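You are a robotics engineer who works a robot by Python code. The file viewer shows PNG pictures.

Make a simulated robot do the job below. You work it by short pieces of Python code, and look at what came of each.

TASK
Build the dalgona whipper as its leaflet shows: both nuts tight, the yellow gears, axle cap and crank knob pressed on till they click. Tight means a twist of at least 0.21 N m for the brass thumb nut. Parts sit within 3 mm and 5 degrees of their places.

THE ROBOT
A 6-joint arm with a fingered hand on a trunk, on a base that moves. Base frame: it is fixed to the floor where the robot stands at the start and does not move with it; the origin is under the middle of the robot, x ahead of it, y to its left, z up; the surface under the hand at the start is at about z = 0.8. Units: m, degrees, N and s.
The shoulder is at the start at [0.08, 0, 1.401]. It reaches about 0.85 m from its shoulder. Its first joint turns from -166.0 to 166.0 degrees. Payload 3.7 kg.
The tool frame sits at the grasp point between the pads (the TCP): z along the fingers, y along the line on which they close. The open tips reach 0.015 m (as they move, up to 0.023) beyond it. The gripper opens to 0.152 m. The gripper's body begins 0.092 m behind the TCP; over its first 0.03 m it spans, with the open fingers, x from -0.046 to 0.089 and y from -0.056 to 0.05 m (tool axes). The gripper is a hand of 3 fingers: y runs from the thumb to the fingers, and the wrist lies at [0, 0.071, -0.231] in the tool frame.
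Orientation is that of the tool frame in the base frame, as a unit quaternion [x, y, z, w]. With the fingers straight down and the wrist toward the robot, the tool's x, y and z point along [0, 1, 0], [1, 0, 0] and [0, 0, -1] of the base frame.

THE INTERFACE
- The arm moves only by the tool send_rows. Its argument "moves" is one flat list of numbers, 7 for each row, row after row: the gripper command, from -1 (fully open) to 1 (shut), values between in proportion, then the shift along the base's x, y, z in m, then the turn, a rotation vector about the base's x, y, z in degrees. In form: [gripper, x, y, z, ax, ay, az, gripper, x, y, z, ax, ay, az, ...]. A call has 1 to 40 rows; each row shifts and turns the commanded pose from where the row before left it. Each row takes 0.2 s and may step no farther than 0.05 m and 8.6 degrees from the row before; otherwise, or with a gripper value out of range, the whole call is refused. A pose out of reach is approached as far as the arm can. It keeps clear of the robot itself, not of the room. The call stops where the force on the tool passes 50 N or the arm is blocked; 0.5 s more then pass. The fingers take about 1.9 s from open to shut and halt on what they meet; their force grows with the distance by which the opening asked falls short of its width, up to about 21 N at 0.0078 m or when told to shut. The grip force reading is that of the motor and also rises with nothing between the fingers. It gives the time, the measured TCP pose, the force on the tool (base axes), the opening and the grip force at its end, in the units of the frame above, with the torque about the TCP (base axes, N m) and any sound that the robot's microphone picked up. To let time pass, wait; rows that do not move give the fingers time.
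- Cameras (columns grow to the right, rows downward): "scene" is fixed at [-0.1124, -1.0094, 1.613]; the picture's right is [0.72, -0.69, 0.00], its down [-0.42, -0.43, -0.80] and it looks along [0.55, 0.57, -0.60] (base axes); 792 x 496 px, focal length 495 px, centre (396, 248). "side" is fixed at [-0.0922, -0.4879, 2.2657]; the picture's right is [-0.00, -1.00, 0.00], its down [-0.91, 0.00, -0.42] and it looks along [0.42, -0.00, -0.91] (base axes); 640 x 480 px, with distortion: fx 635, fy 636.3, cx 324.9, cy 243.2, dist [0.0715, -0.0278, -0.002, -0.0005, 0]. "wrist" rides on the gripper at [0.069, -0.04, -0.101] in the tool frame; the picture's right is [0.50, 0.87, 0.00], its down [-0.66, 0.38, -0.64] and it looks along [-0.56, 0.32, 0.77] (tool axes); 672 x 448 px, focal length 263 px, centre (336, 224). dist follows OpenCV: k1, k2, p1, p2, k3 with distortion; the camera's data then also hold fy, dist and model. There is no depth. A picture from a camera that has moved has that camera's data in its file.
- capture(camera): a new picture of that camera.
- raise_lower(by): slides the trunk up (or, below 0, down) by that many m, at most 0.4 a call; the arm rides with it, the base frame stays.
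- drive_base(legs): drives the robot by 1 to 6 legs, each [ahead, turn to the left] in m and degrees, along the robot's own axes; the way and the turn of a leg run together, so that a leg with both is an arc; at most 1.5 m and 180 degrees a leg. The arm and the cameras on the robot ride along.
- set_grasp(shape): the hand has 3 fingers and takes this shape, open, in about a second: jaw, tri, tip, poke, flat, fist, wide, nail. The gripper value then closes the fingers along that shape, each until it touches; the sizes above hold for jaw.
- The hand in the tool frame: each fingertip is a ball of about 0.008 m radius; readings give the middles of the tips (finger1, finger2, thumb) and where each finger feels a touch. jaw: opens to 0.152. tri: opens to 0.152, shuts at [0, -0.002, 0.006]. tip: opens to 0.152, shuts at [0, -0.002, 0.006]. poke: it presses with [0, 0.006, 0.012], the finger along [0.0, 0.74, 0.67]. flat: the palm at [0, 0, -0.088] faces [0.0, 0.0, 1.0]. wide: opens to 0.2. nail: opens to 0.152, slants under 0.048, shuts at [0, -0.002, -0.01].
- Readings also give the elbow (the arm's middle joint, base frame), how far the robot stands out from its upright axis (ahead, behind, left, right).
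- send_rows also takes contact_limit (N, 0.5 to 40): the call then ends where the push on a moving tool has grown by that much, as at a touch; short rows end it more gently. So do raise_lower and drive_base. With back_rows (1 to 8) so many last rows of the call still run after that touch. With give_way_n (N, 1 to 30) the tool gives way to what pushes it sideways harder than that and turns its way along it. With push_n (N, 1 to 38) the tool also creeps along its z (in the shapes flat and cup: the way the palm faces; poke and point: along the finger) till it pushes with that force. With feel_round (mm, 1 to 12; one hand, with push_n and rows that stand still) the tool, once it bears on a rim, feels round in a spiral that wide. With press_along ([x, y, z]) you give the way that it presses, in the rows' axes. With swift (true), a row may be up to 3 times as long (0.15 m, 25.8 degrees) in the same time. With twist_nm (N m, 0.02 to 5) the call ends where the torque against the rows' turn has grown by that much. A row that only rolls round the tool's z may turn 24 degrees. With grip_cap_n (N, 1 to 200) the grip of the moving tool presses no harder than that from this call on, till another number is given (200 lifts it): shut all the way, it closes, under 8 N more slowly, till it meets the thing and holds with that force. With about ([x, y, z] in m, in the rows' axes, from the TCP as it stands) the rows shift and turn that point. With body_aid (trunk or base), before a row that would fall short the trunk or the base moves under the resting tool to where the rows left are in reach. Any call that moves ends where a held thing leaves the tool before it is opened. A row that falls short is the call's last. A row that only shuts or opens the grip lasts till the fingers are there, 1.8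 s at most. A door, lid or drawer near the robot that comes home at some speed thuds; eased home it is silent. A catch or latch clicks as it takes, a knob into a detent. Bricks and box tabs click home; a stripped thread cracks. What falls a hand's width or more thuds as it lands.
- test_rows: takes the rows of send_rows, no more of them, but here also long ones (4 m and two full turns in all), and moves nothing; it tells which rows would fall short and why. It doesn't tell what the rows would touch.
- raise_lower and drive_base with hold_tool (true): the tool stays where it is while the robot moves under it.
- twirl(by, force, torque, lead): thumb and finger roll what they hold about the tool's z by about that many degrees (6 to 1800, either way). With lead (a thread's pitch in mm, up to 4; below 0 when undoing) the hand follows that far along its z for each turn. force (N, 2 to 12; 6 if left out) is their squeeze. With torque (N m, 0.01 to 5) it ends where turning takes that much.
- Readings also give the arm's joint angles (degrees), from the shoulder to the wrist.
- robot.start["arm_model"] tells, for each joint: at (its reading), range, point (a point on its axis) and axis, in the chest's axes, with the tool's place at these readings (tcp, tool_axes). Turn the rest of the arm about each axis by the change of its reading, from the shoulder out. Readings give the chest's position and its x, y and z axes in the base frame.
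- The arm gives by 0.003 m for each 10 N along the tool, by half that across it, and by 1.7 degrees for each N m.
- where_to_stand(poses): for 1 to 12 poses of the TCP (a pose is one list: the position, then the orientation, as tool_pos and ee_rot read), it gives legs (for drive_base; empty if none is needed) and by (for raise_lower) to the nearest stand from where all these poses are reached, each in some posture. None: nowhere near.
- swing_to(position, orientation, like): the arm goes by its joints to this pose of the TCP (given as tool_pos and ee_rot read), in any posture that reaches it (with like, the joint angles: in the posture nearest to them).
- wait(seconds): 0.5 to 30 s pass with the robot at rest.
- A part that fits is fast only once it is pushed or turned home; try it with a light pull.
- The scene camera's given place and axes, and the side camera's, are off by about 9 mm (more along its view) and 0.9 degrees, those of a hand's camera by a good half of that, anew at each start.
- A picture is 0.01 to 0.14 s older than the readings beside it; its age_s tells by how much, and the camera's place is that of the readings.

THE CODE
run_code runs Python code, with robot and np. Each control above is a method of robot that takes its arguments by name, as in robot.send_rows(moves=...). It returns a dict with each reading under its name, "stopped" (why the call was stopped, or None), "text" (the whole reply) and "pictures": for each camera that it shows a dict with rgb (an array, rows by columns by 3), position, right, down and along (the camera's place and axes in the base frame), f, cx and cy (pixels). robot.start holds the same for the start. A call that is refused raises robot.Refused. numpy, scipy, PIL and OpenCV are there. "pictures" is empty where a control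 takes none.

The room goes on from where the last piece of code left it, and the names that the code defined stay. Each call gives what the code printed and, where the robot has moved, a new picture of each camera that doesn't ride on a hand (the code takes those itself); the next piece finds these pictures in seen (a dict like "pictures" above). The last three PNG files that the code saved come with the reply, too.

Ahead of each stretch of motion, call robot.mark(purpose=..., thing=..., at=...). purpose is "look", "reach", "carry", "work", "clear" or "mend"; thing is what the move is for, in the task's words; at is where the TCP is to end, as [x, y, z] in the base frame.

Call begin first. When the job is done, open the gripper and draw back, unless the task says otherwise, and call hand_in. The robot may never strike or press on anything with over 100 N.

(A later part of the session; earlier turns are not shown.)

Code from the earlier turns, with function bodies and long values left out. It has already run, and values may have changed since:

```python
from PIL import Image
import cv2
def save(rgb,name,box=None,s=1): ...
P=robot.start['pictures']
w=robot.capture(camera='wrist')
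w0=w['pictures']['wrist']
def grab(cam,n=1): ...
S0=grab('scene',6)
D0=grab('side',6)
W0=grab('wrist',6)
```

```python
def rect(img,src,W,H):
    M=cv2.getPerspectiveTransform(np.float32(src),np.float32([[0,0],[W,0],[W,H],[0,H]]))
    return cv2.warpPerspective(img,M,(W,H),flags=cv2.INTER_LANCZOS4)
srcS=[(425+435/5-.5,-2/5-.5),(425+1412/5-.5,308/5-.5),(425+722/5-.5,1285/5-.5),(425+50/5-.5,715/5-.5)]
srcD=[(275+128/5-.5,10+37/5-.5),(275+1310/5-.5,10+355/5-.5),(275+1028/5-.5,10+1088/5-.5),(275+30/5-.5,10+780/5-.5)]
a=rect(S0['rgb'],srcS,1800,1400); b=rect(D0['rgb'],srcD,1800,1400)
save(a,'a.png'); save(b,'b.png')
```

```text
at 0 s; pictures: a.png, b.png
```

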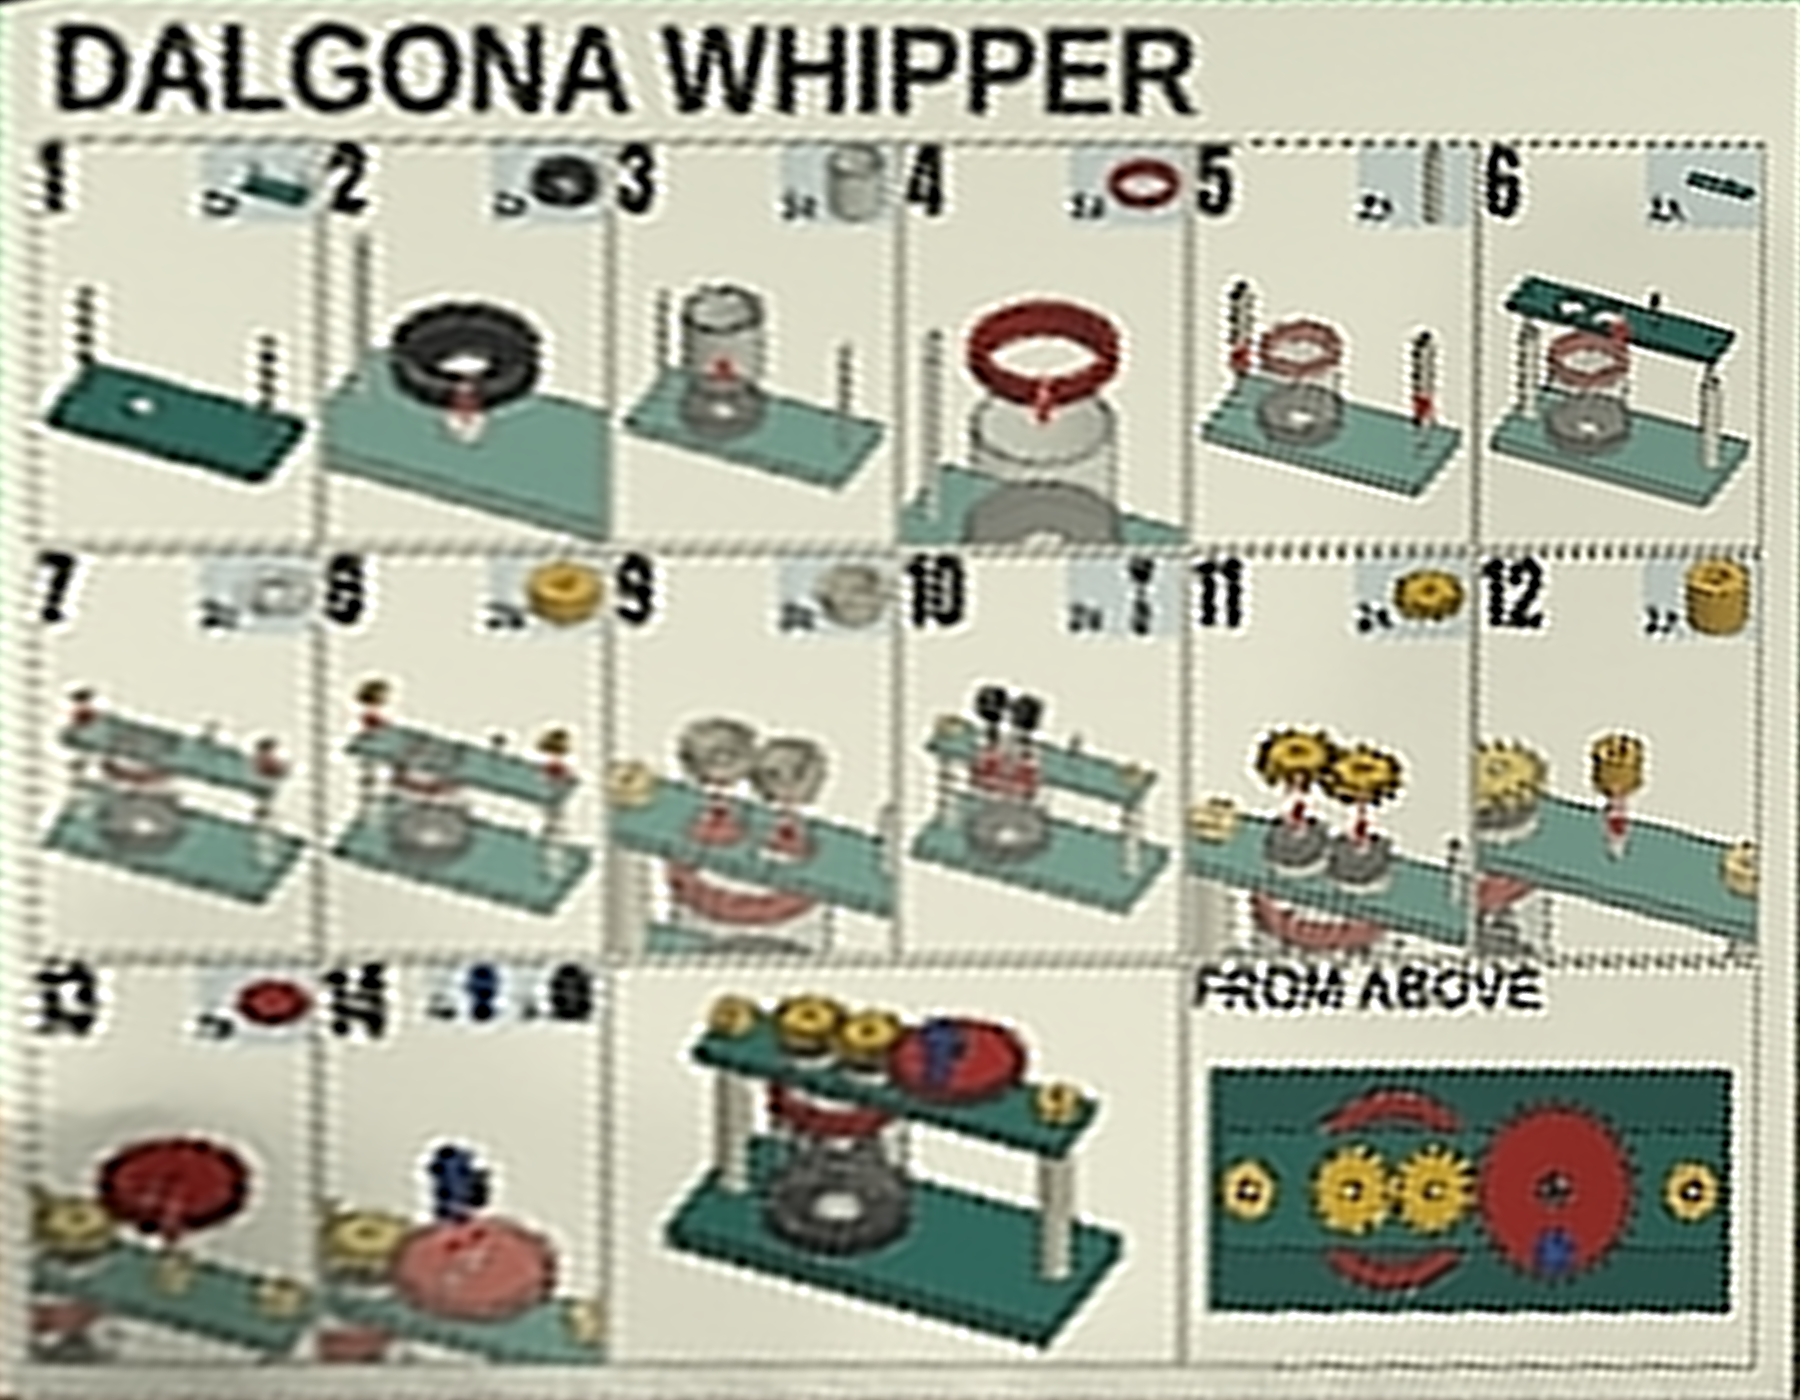

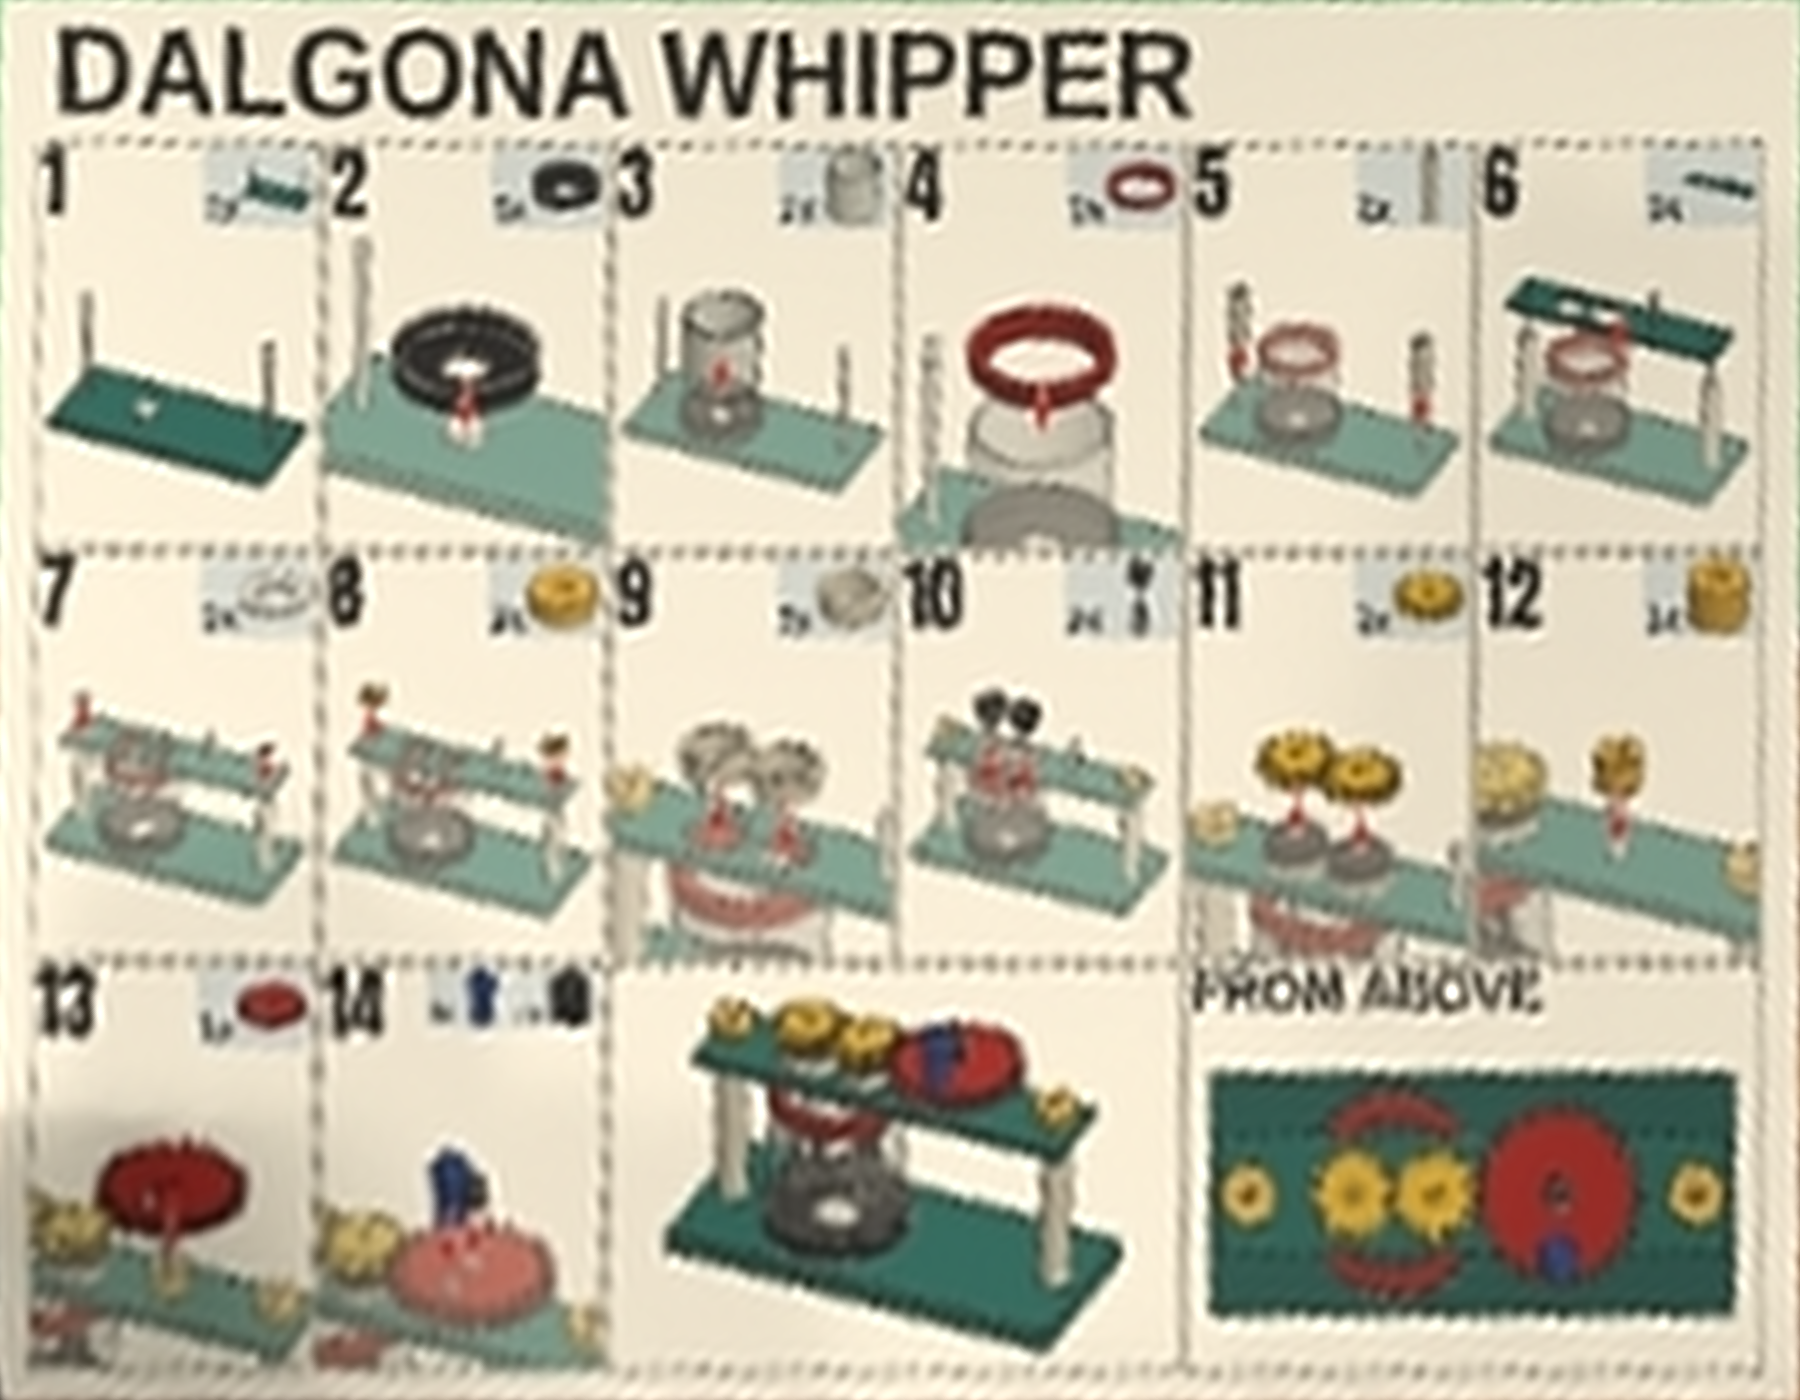

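```python
from scipy.spatial.transform import Rotation as Rot
from scipy.optimize import least_squares
np.set_printoptions(precision=4,suppress=True,linewidth=150)
LAST=robot.start
def camR(p): 
    R=np.array([p['right'],p['down'],p['along']]).T
    u,s,vt=np.linalg.svd(R); return u@vt
CAL={'scene':np.zeros(6),'side':np.zeros(6),'wrist':np.zeros(6)}
def campose(p,cal=None):
    c=(cal or CAL)[p['name']]
    R=camR(p); t=np.array(p['position'])+R@c[:3]
    return R@Rot.from_rotvec(c[3:6]).as_matrix(), t
def proj(p,X,cal=None):
    R,t=campose(p,cal)
    Y=(np.atleast_2d(X)-t)@R
    x=Y[:,0]/Y[:,2]; y=Y[:,1]/Y[:,2]
    if 'dist' in p:
        k1,k2,p1,p2,k3=p['dist']; r2=x*x+y*y; g=1+k1*r2+k2*r2*r2+k3*r2**3
        x,y=x*g+2*p1*x*y+p2*(r2+2*x*x), y*g+p1*(r2+2*y*y)+2*p2*x*y
    uv=np.c_[p['f']*x+p['cx']-.5,p.get('fy',p['f'])*y+p['cy']-.5]
    return uv[0] if np.ndim(X)==1 else uv
def ray(p,uv):
    R,t=campose(p)
    K=np.array([[p['f'],0,p['cx']-.5],[0,p.get('fy',p['f']),p['cy']-.5],[0,0,1]])
    n=cv2.undistortPoints(np.float64([[uv]]),K,np.float64(p.get('dist',np.zeros(5))))[0,0]
    d=R@np.array([n[0],n[1],1]); return t,d/np.linalg.norm(d)
def onz(p,uv,z):
    t,d=ray(p,uv); return t+d*(z-t[2])/d[2]
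def tri(obs):
    A=np.zeros((3,3));b=np.zeros(3)
    for p,uv in obs:
        t,d=ray(p,uv);M=np.eye(3)-np.outer(d,d);A+=M;b+=M@t
    return np.linalg.solve(A,b)
def un(xy,x0,y0,s): return np.array([x0+xy[0]/s-.5,y0+xy[1]/s-.5])
raw={
'b_nl':((108,315),(117,692),None),'b_fl':((320,259),(219,490),None),'b_fr':((524,598),(721,674),(547,567)),'b_nr':((287,680),(636,882),(242,268)),
'boss':((272,386),(342,650),None),'postL':((206,103),(158,503),None),'postR':((380,393),(630,671),(277,547)),
'br_nl':((458,229),(302,368),(1378,195)),'br_fl':((553,204),None,(1447,375)),'br_fr':((775,517),(821,454),(771,816)),'br_nr':((668,553),(779,548),(673,715)),
'br_hL':((516,231),(350,329),(1364,327)),'br_hR':((707,513),(772,488),(751,749)),'br_H2':((590,338),(527,395),(1068,528)),'br_H1':((556,290),None,(1189,444)),
'axle':((643,357),(638,408),(914,692)),'red':((706,736),(950,673),(440,800)),'yA':((806,900),(1127,741),(305,907)),'yB':((508,931),(983,934),None),
'nut1':((970,879),(1205,638),(394,1008)),'nut2':((903,996),(1245,760),(250,982)),'spacer':((735,1059),(1202,896),(94,893)),
'w1':((1072,974),(1304,646),(377,1053)),'w2':((567,1178),(1173,1056),None),'tube1':((895,510),(1004,440),(573,1079)),'tube2':((969,609),(1126,486),(465,1141)),
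'bush1':((509,769),(866,821),(259,631)),'bush2':(None,(1039,421),(691,1000)),
't1':((261,797),(714,985),(80,300)),'t2':((474,1302),(1200,1183),None),'t3':((1208,1020),(1399,606),(396,1116)),
'knob':((677,876),(1070,812),(185,846)),'cap':((1090,714),(1159,438),(620,1060)),'crankpin':((643,738),(929,719),(368,768)),
'whisk2':((1226,450),None,(703,1320)),'tablecorner':((20,310),(10,745),None),
'cuptop':((888,192),(668,108),(1280,945)),'ring':(None,(860,243),(987,948)),'coaster':((778,194),None,(1492,680)),
}
OBS=[]
for k,(a,b,c) in raw.items():
    if a: OBS.append((k,S0,un(a,295,200,5),1.))
    if b: OBS.append((k,D0,un(b,175,170,5),1.))
    if c: OBS.append((k,W0,un(c,130,0,4),1.))
for i,(a,b) in enumerate(zip(srcS,srcD)):
    OBS.append(('leaf%d'%i,S0,np.array(a),.5)); OBS.append(('leaf%d'%i,D0,np.array(b),.5))
FIX={}; ZFIX={}
def bundle(verbose=True):
    global PT
    names=sorted({o[0] for o in OBS}); names=[n for n in names if sum(o[0]==n for o in OBS)>=2 or n in FIX]
    X0=np.array([FIX[n][0] if n in FIX else tri([(o[1],o[2]) for o in OBS if o[0]==n]) for n in names]); ix={n:i for i,n in enumerate(names)}
    groups={}
    for o in OBS:
        if o[0] in ix: groups.setdefault(id(o[1]),[]).append(o)
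    groups=[(g[0][1],np.array([ix[o[0]] for o in g]),np.array([o[2] for o in g]),np.array([o[3] for o in g])) for g in groups.values()]
    sig=np.r_[[.005,.005,.008,.01,.01,.01]*2,[.003,.003,.004,.006,.006,.006]]
    def f(x):
        cal={'scene':x[:6],'side':x[6:12],'wrist':x[12:18]}; X=x[18:].reshape(-1,3)
        r=[x[:18]/sig]
        for p,ii,uv,w in groups: r.append(((proj(p,X[ii],cal)-uv)*w[:,None]/.4).ravel())
        for n,(v,s) in FIX.items():
            if n in ix: r.append((X[ix[n]]-v)/s)
        for n,(v,s) in ZFIX.items():
            if n in ix: r.append([(X[ix[n]][2]-v)/s])
        return np.concatenate(r)
    s=least_squares(f,np.r_[CAL['scene'],CAL['side'],CAL['wrist'],X0.ravel()],loss='soft_l1',x_scale=.01)
    CAL.update({'scene':s.x[:6],'side':s.x[6:12],'wrist':s.x[12:18]}); PT={n:s.x[18:].reshape(-1,3)[i] for n,i in ix.items()}
    cov=np.linalg.inv(s.jac.T@s.jac); sd=np.sqrt(np.diag(cov))
    print({k:v for k,v in CAL.items()},'sd wrist',sd[12:18])
    if verbose:
        for n in names: print(n,PT[n],sd[18+3*ix[n]:21+3*ix[n]]*1000,[round(float(np.linalg.norm(proj(o[1],PT[n])-o[2])),1) for o in OBS if o[0]==n])
bundle()
```

```text
{'scene': array([ 0.0009,  0.0018,  0.0004, -0.0079,  0.0007,  0.0054]), 'side': array([-0.0006,  0.0008,  0.0003,  0.009 , -0.0089, -0.0028]), 'wrist': array([ 0.0003,  0.0003, -0.0011, -0.001 , -0.004 , -0.0014])} sd wrist [0.0029 0.0028 0.0038 0.0046 0.0052 0.0041]
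axle [ 0.5467 -0.4208  0.863 ] [3.7723 3.8322 4.8465] [0.1, 0.3, 0.1]
b_fl [ 0.5234 -0.213   0.8179] [4.2303 4.1494 5.9353] [0.2, 0.2]
b_fr [ 0.4293 -0.462   0.8182] [3.6739 3.878  4.8192] [0.4, 1.0, 0.4]
b_nl [ 0.418  -0.1717  0.8169] [3.9643 4.1247 5.7971] [0.1, 0.1]
b_nr [ 0.3235 -0.4229  0.8164] [3.5821 3.7781 4.6923] [0.3, 0.5, 0.2]
boss [ 0.4365 -0.2795  0.8247] [3.8824 3.9621 5.5019] [0.0, 0.0]
br_H1 [ 0.5863 -0.3238  0.8253] [4.105  3.9315 5.5461] [0.1, 0.1]
br_H2 [ 0.5708 -0.3629  0.8255] [4.0015 3.9233 5.3929] [0.3, 0.5, 0.3]
br_fl [ 0.638  -0.2714  0.8255] [4.5974 4.072  6.0757] [0.3, 0.1]
br_fr [ 0.5407 -0.5104  0.8257] [3.9384 4.0231 4.9429] [0.1, 0.6, 0.3]
br_hL [ 0.6071 -0.2746  0.8257] [4.3229 4.0059 5.9309] [0.2, 0.4, 0.1]
br_hR [ 0.5203 -0.4868  0.8262] [3.8377 3.9634 4.9085] [0.1, 0.2, 0.1]
br_nl [ 0.5865 -0.2505  0.8242] [4.2279 4.0207 6.0019] [0.3, 0.1, 0.1]
br_nr [ 0.4898 -0.49    0.8235] [3.7798 3.948  4.8642] [0.4, 0.1, 0.2]
bush1 [ 0.3519 -0.5304  0.8249] [3.6419 3.9    4.6055] [0.2, 0.1, 0.1]
bush2 [ 0.5577 -0.6191  0.8253] [4.1156 4.3393 5.0981] [0.2, 0.1]
cap [ 0.5478 -0.6778  0.8224] [4.205  4.3857 4.9995] [0.1, 0.6, 0.5]
coaster [ 0.7502 -0.333   0.8067] [5.288  4.2831 6.1028] [0.3, 0.1]
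crankpin [ 0.3995 -0.5614  0.832 ] [3.6937 3.9794 4.6489] [0.3, 0.2, 0.3]
cuptop [ 0.7097 -0.433   0.8808] [4.4952 4.0798 5.075 ] [0.1, 2.1, 0.3]
knob [ 0.3502 -0.6239  0.8431] [3.724  4.0565 4.5761] [0.3, 0.4, 0.6]
leaf0 [ 0.7458 -0.4359  1.4156] [4.4958 3.8528 4.1648] [0.1, 0.1]
leaf1 [ 0.6019 -0.829   1.4186] [4.2547 4.1391 3.9245] [0.1, 0.1]
leaf2 [ 0.4637 -0.7799  1.1575] [4.0324 4.0082 4.2065] [0.0, 0.0]
leaf3 [ 0.6038 -0.3875  1.158 ] [4.1927 3.7891 4.5682] [0.2, 0.2]
nut1 [ 0.443  -0.6948  0.8236] [3.9986 4.3089 4.8098] [0.2, 0.2, 0.3]
nut2 [ 0.3821 -0.7102  0.8237] [3.9523 4.3058 4.7502] [0.1, 0.1, 0.1]
postL [ 0.4631 -0.2098  0.9438] [3.723  3.7984 5.0013] [0.0, 0.0]
postR [ 0.3829 -0.4241  0.9434] [3.2443 3.499  4.0888] [0.2, 0.1, 0.0]
red [ 0.4265 -0.5722  0.8202] [3.7709 4.0308 4.7368] [0.2, 0.1, 0.1]
ring [ 0.6607 -0.5315  0.817 ] [4.4511 4.3406 5.4621] [0.1, 0.1]
spacer [ 0.316  -0.6856  0.8261] [3.8621 4.2047 4.6623] [0.0, 0.0, 0.1]
t1 [ 0.2795 -0.4593  0.8068] [3.649  3.8351 4.6697] [0.4, 0.4, 0.2]
t2 [ 0.1899 -0.6794  0.8088] [3.9908 4.2721 5.0465] [0.3, 0.4]
t3 [ 0.4653 -0.792   0.8096] [4.2815 4.6485 5.031 ] [0.2, 0.0, 0.2]
tablecorner [ 0.3976 -0.1195  0.8009] [4.0674 4.2749 6.0535] [0.2, 0.2]
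tube1 [ 0.5088 -0.595   0.91  ] [3.6822 3.9402 4.3817] [0.1, 0.2, 0.1]
tube2 [ 0.4858 -0.6503  0.9102] [3.7256 4.0317 4.3727] [0.1, 0.0, 0.1]
w1 [ 0.4439 -0.7446  0.8117] [4.1292 4.479  4.9238] [0.1, 0.2, 0.1]
w2 [ 0.2453 -0.6699  0.8109] [3.9173 4.2251 4.9991] [0.1, 0.1]
whisk2 [ 0.6061 -0.6825  0.9363] [4.0444 4.2845 4.5432] [0.5, 0.3]
yA [ 0.3927 -0.6554  0.8203] [3.8698 4.1882 4.738 ] [0.3, 0.0, 0.3]
yB [ 0.2994 -0.5842  0.8195] [3.7951 4.0398 4.9641] [0.0, 0.0]
at 0 s; pictures: none, as the robot has not moved
```

```python
def zoom(p,box,s,name,grid=True,pts=None,gamma=1):
    from PIL import ImageDraw
    x0,y0,x1,y1=[int(v) for v in box]
    rgb=p['rgb']
    if gamma!=1: rgb=(255*(rgb/255.)**gamma).astype(np.uint8)
    im=Image.fromarray(rgb).crop((x0,y0,x1,y1)).resize((int((x1-x0)*s),int((y1-y0)*s)),Image.BICUBIC)
    d=ImageDraw.Draw(im)
    if pts is not None:
        for u,v in np.atleast_2d(pts):
            X,Y=(u+.5-x0)*s,(v+.5-y0)*s; d.ellipse((X-1.5,Y-1.5,X+1.5,Y+1.5),fill=(255,0,255))
    if name: im.save(name)
    return im
zoom(S0,(380,90,792,496),3.5,'a.png')
zoom(D0,(200,60,640,330),3.5,'b.png')
a=zoom(S0,(485,255,575,365),9,None,gamma=.7); b=zoom(W0,(260,225,380,345),8,None,gamma=.7)
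im=Image.new('RGB',(a.width+b.width,max(a.height,b.height))); im.paste(a,(0,0)); im.paste(b,(a.width,0)); im.save('c.png')
```

```text
at 0 s; pictures: a.png, b.png, c.png
```

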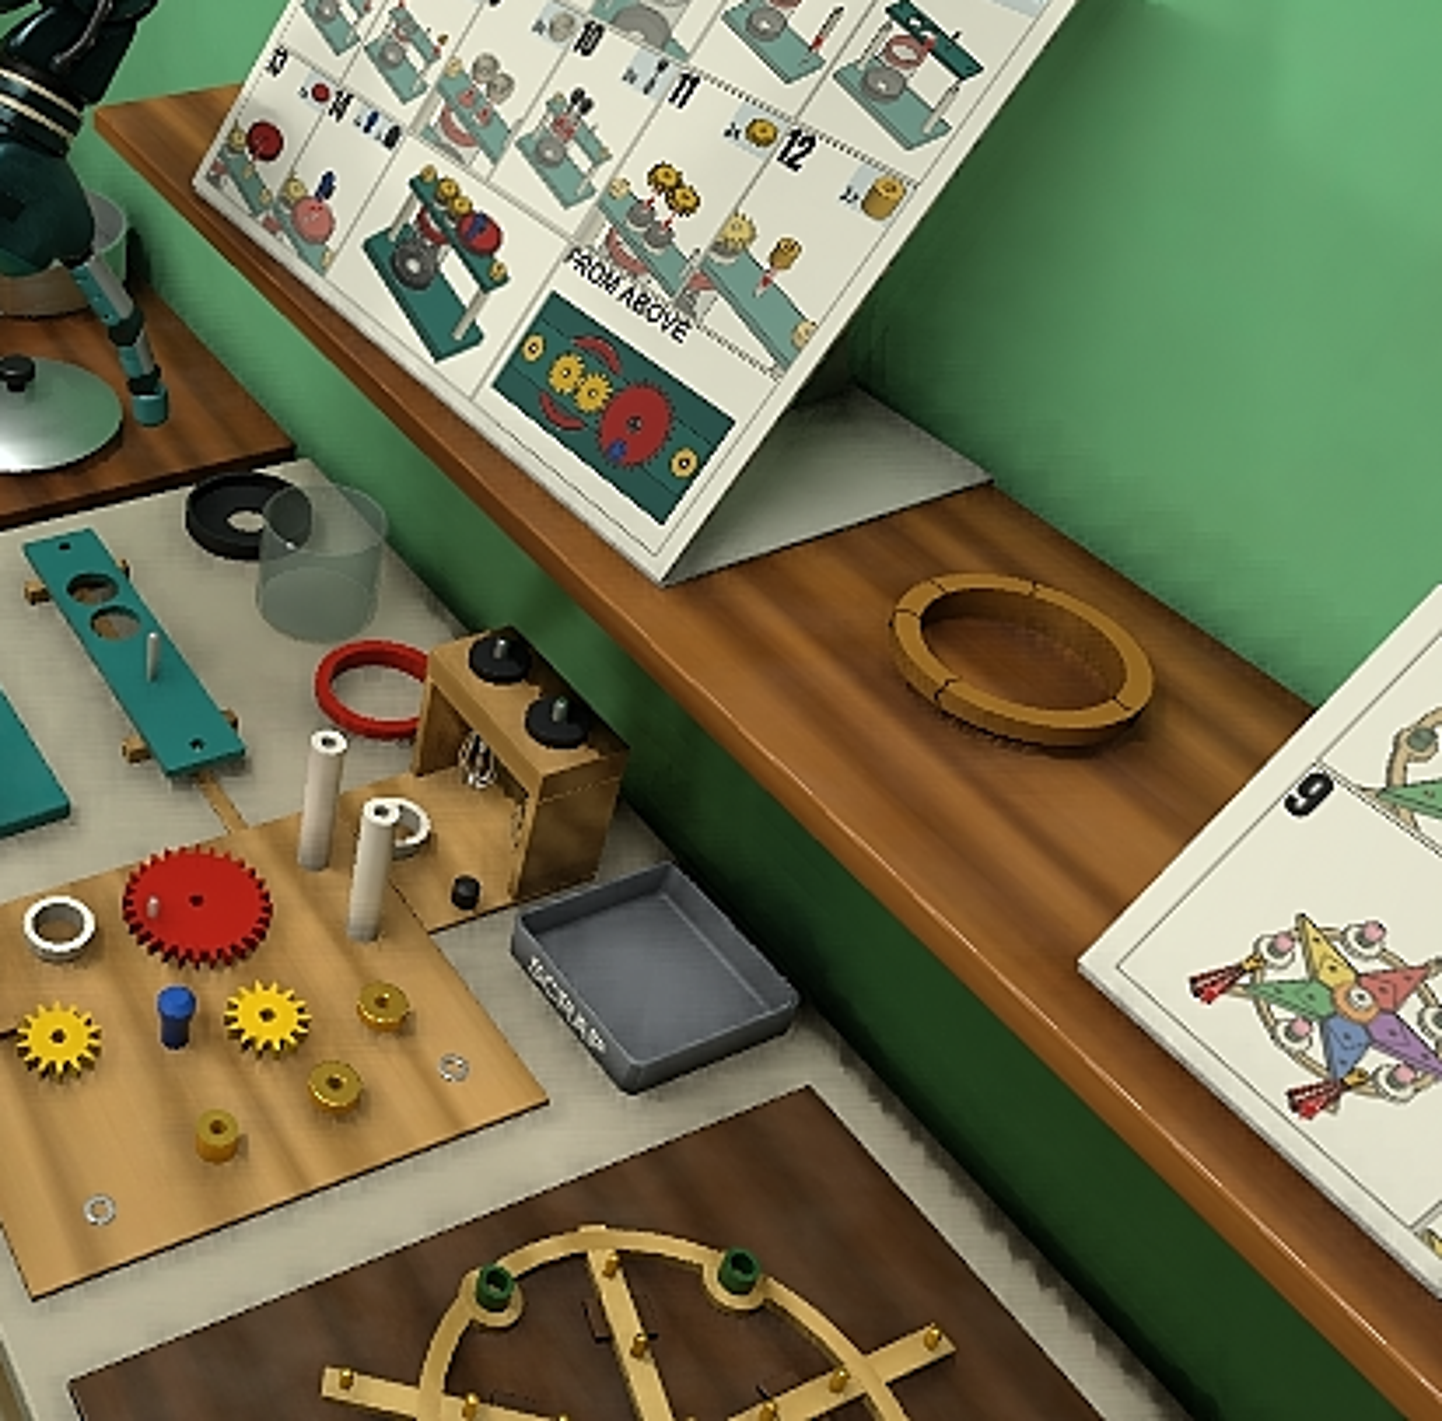

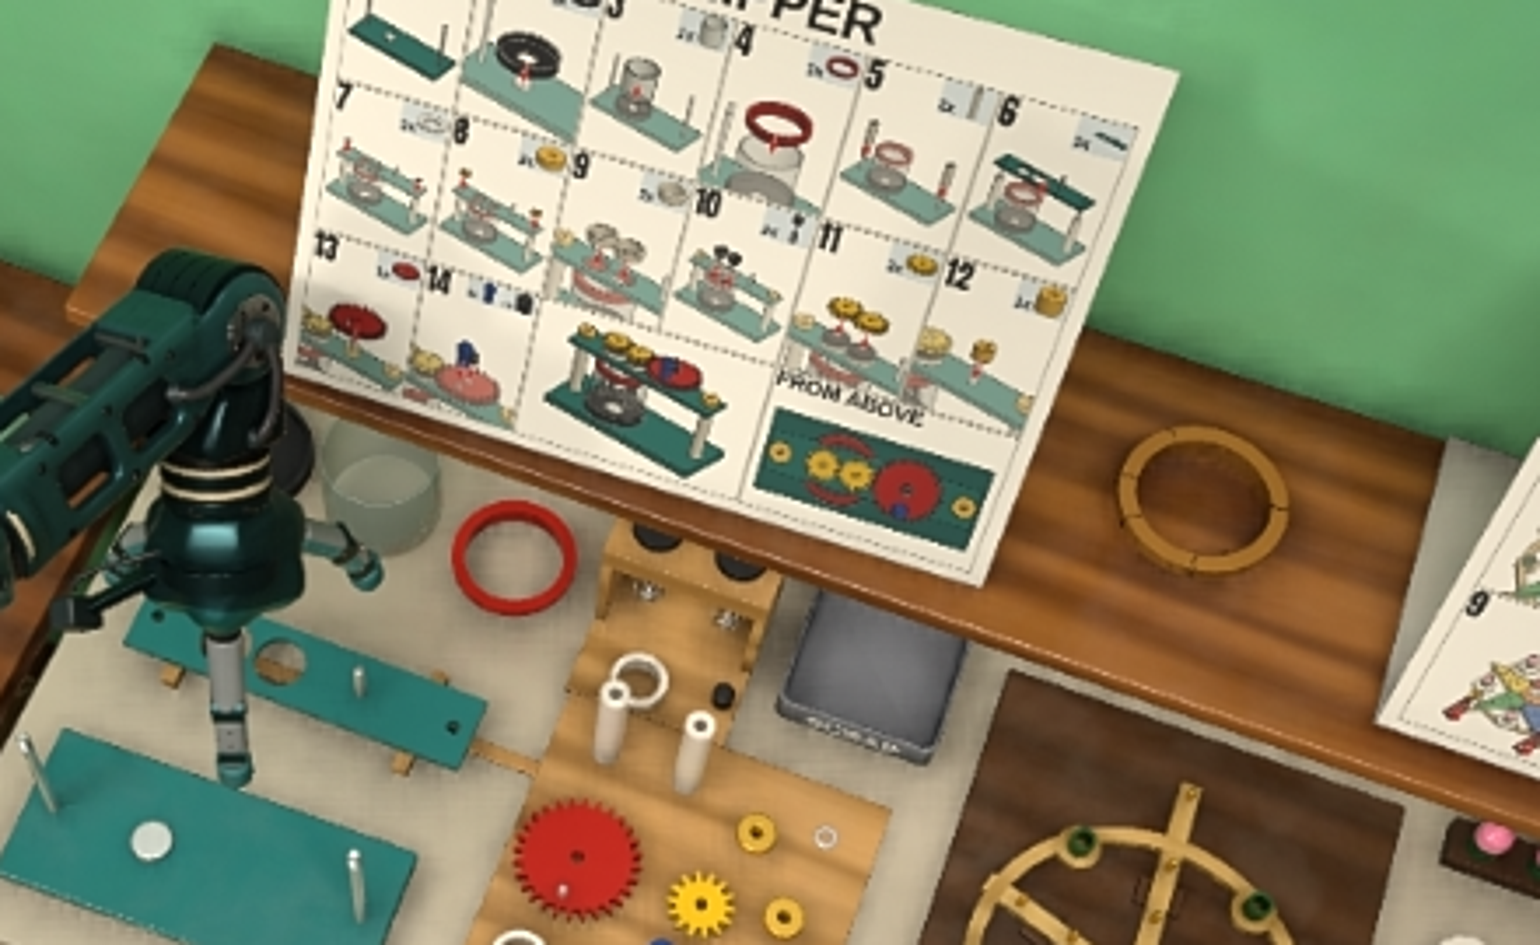

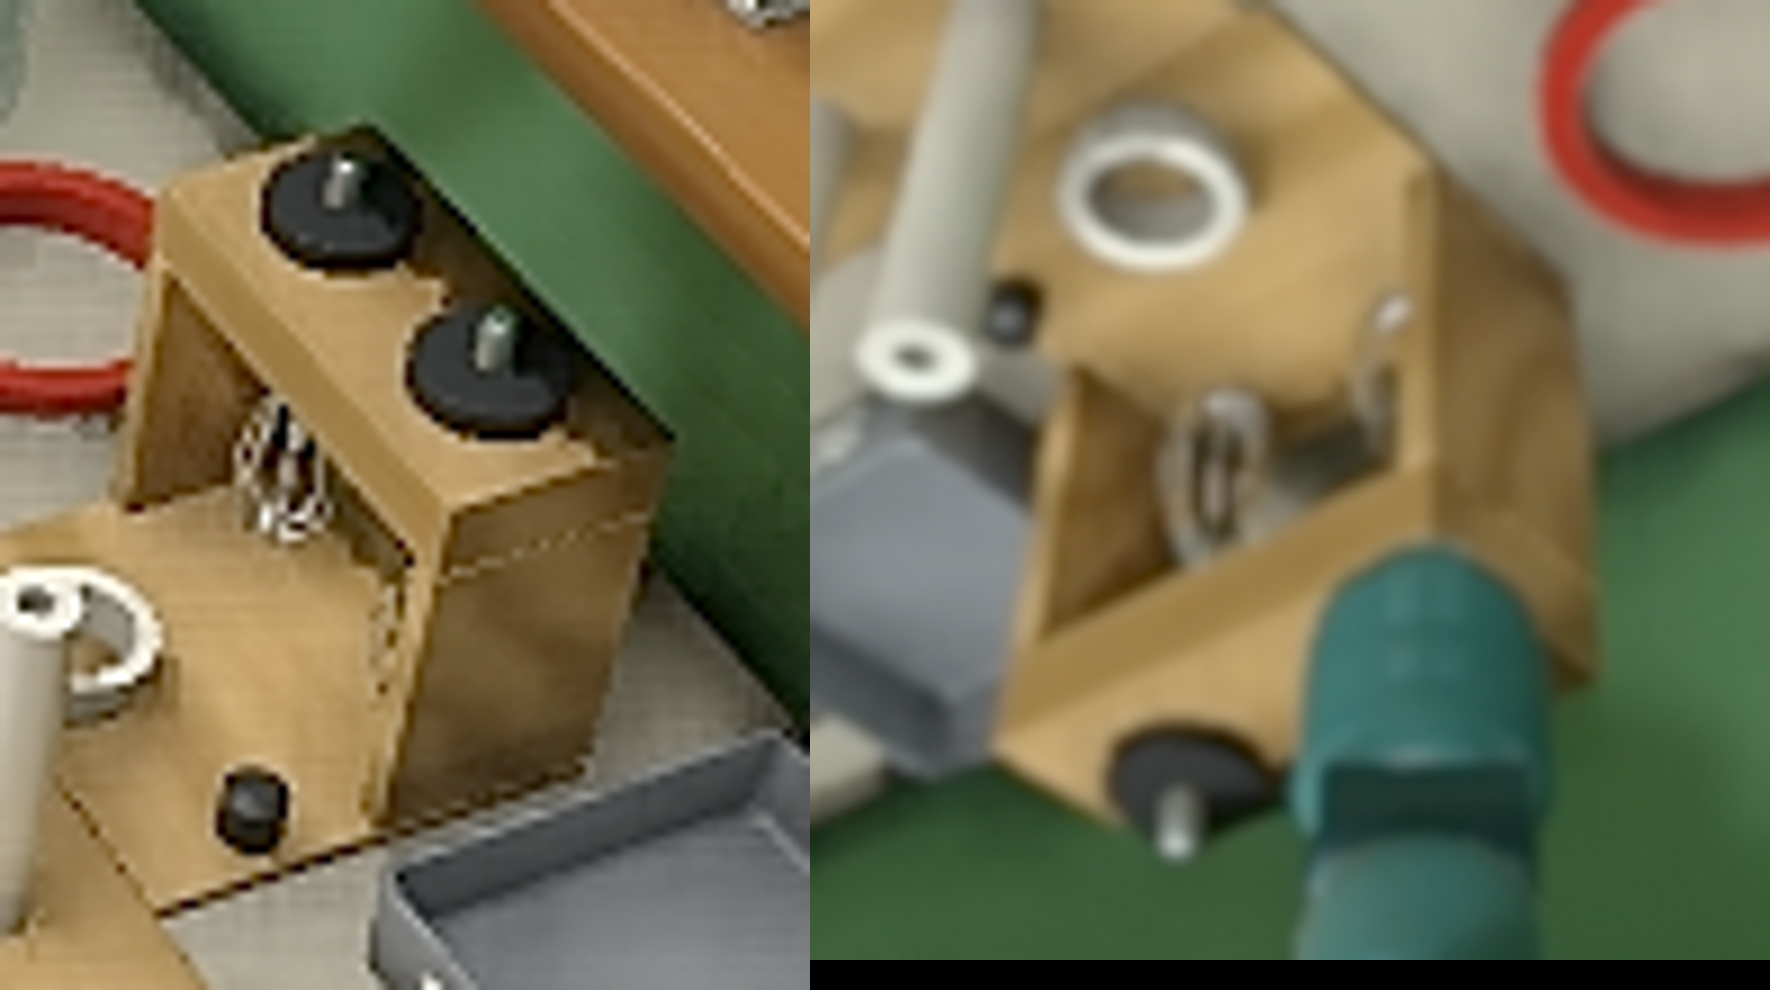

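```python
d=PT['leaf2']-PT['leaf3']; print('leaf dir',np.degrees(np.arctan2(-d[1],-d[0])))
for a,b in[('t1','t2'),('postL','postR'),('br_hL','br_hR')]:
    d=PT[a]-PT[b]; print(a,b,np.degrees(np.arctan2(d[1],d[0])),np.linalg.norm(d))
TH=np.radians(-20.5); U=np.array([np.cos(TH),np.sin(TH),0]); V=np.array([-np.sin(TH),np.cos(TH),0]); Z=np.array([0,0,1.])
def uvz(X): X=np.asarray(X); return np.stack([X@U,X@V,X[...,2]],-1)
def xyz(u,v,z): return u*U+v*V+z*Z
for k,v in PT.items(): print(k,uvz(v))
c=tri([(S0,un((96,108),380,90,3.5)),(D0,un((68,303),200,60,3.5))]); print('shelf corner top',uvz(c))
c=tri([(S0,un((1082,968),380,90,3.5)),(D0,un((1377,720),200,60,3.5))]); print('leaf2 corner',uvz(c))
for q in [(500,480),(700,668),(1000,935),(1400,1300)]: print('edge',uvz(onz(S0,un(q,380,90,3.5),1.15)))
for q in [(600,510),(1000,652),(1450,805)]: print('edge',uvz(onz(D0,un(q,200,60,3.5),1.15)))
print('back',uvz(onz(D0,un((214,45),200,60,3.5),1.15)),uvz(onz(S0,un((1200,625),380,90,3.5),1.15)))
for q in [(500,512),(700,705),(1000,985),(1400,1385)]:
    t,dd=ray(S0,un(q,380,90,3.5)); print('under',uvz(t+dd*(0.68-t@U)/(dd@U)))
# rack
r=tri([(S0,un((450,515),485,255,9)),(W0,un((998-810,748),260,225,8))]); print('rack top front right',uvz(r))
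for q in [(160,195),(365,122),(678,435)]: print(uvz(onz(S0,un(q,485,255,9),r[2])))
print('whisk1',uvz(onz(S0,un((345,165),485,255,9),0.9363)), 'disc',uvz(onz(S0,un((340,205),485,255,9),0.92)),uvz(onz(S0,un((490,365),485,255,9),0.92)))
t,dd=ray(S0,un((288,538),485,255,9)); print('whisk bottom',uvz(t+dd*(0.807-t@U)/(dd@U)))
print('table back',uvz(onz(S0,un((312,460),380,90,3.5),.80)))
AM=robot.start['arm_model']
q0=np.array(AM['at']); AX=np.array(AM['axis']); PJ=np.array(AM['point']); RNG=np.array(AM['range'])
def fk(q,full=False):
    R=np.eye(3);t=np.zeros(3);pts=[];Ts=[]
    for i in range(7):
        pts.append(R@PJ[i]+t)
        if i!=2:
            a=AX[i]/np.linalg.norm(AX[i]); Ri=Rot.from_rotvec(a*np.radians(q[i]-q0[i])).as_matrix()
            t=t+R@(PJ[i]-Ri@PJ[i]); R=R@Ri
        Ts.append((R,t))
    p=R@np.array(AM['tcp'])+t; Rt=R@np.array(AM['tool_axes']).T
    return (p,Rt,np.array(pts),Ts) if full else (p,Rt)
print(fk(np.zeros(7),True)[:3])
```

```text
leaf dir 70.35708794731804
t1 t2 67.84268139670449 0.23766527886180402
postL postR 69.48441871390817 0.22876383050488416
br_hL br_hR 67.75538006072364 0.22929168847550419
axle [ 0.6594 -0.2027  0.863 ]
b_fl [ 0.5648 -0.0162  0.8179]
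b_fr [ 0.5639 -0.2824  0.8182]
b_nl [ 0.4517 -0.0145  0.8169]
b_nr [ 0.4511 -0.2828  0.8164]
boss [ 0.5067 -0.1089  0.8247]
br_H1 [ 0.6626 -0.098   0.8253]
br_H2 [ 0.6617 -0.1401  0.8255]
br_fl [ 0.6926 -0.0308  0.8255]
br_fr [ 0.6852 -0.2887  0.8257]
br_hL [ 0.6648 -0.0446  0.8257]
br_hR [ 0.6579 -0.2738  0.8262]
br_nl [ 0.6371 -0.0293  0.8242]
br_nr [ 0.6304 -0.2874  0.8235]
bush1 [ 0.5154 -0.3736  0.8249]
bush2 [ 0.7392 -0.3846  0.8253]
cap [ 0.7505 -0.443   0.8224]
coaster [ 0.8193 -0.0492  0.8067]
crankpin [ 0.5708 -0.3859  0.832 ]
cuptop [ 0.8164 -0.1571  0.8808]
knob [ 0.5465 -0.4617  0.8431]
leaf0 [ 0.8512 -0.1471  1.4156]
leaf1 [ 0.8541 -0.5657  1.4186]
leaf2 [ 0.7075 -0.5681  1.1575]
leaf3 [ 0.7012 -0.1515  1.158 ]
nut1 [ 0.6583 -0.4957  0.8236]
nut2 [ 0.6066 -0.5315  0.8237]
postL [ 0.5072 -0.0344  0.9438]
postR [ 0.5072 -0.2631  0.9434]
red [ 0.5999 -0.3866  0.8202]
ring [ 0.805  -0.2665  0.817 ]
spacer [ 0.536  -0.5315  0.8261]
t1 [ 0.4227 -0.3323  0.8068]
t2 [ 0.4158 -0.5698  0.8088]
t3 [ 0.7132 -0.5788  0.8096]
tablecorner [0.4143 0.0273 0.8009]
tube1 [ 0.6849 -0.3792  0.91  ]
tube2 [ 0.6828 -0.439   0.9102]
w1 [ 0.6765 -0.5419  0.8117]
w2 [ 0.4643 -0.5416  0.8109]
whisk2 [ 0.8067 -0.427   0.9363]
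yA [ 0.5973 -0.4763  0.8203]
yB [ 0.485  -0.4424  0.8195]
shelf corner top [ 0.703  -0.0118  1.1516]
leaf2 corner [ 0.703  -0.7842  1.156 ]
edge [ 0.6971 -0.4687  1.15  ]
edge [ 0.6936 -0.6104  1.15  ]
edge [ 0.6948 -0.7602  1.15  ]
edge [ 0.6933 -0.9014  1.15  ]
edge [ 0.6835 -0.3534  1.15  ]
edge [ 0.676  -0.5881  1.15  ]
edge [ 0.6713 -0.8304  1.15  ]
back [ 0.9126 -0.0172  1.15  ] [ 0.8998 -0.6725  1.15  ]
under [ 0.68   -0.4924  1.1527]
under [ 0.68   -0.6269  1.1488]
under [ 0.68   -0.7748  1.1479]
under [ 0.68   -0.9158  1.1394]
rack top front right [ 0.778  -0.457   0.9154]
[ 0.778  -0.3416  0.9154]
[ 0.8385 -0.3389  0.9154]
[ 0.838  -0.4577  0.9154]
whisk1 [ 0.8073 -0.3694  0.9363] disc [ 0.8112 -0.3661  0.92  ] [ 0.8099 -0.4257  0.92  ]
whisk bottom [ 0.807  -0.3761  0.8203]
table back [0.9127 0.0104 0.8   ]
(array([ 0.1739,  0.0001, -0.825 ]), array([[ 0.    ,  0.766 ,  0.6428],
       [ 1.    ,  0.0001, -0.0001],
       [-0.0001,  0.6428, -0.766 ]]), array([[ 0.0799,  0.0002,  0.0983],
       [ 0.0799,  0.0002,  0.0001],
       [ 0.0799,  0.0002, -0.1023],
       [ 0.115 ,  0.0001, -0.3412],
       [ 0.0799,  0.0002, -0.425 ],
       [ 0.0799,  0.0002, -0.6029],
       [ 0.0799,  0.0002, -0.6729]]))
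at 0 s; pictures: none, as the robot has not moved
```

```python
ch=np.array(robot.start['chest position'])
p,Rt,pts,Ts=fk(q0,True)
pp=np.vstack([pts+ch,[p+ch],[p+ch+Rt@np.array(t) for t in robot.start['fingertips']],[p+ch+Rt@np.array([0,0,-.092])],[p+ch+Rt@np.array([0,0,-.141])],[p+ch+Rt@np.array([.069,-.04,-.101])]])
zoom(S0,(200,0,460,240),6,'a.png',pts=proj(S0,pp),gamma=.6)
zoom(D0,(90,120,330,300),6,'b.png',pts=proj(D0,pp),gamma=.6)
print(np.linalg.norm(pp[5]-S0['position']),(pp[5]-S0['position'])@S0['along'],(pp[5]-D0['position'])@D0['along'])
zoom(S0,(0,0,400,496),2.5,'c.png',gamma=.6,pts=proj(S0,np.array([[.27*np.cos(a),.27*np.sin(a),.25] for a in np.linspace(0,6.28,40)])))
```

```text
0.9829371902619211 0.9348918399999999 1.1558340999999999
at 0 s; pictures: a.png, b.png, c.png
```

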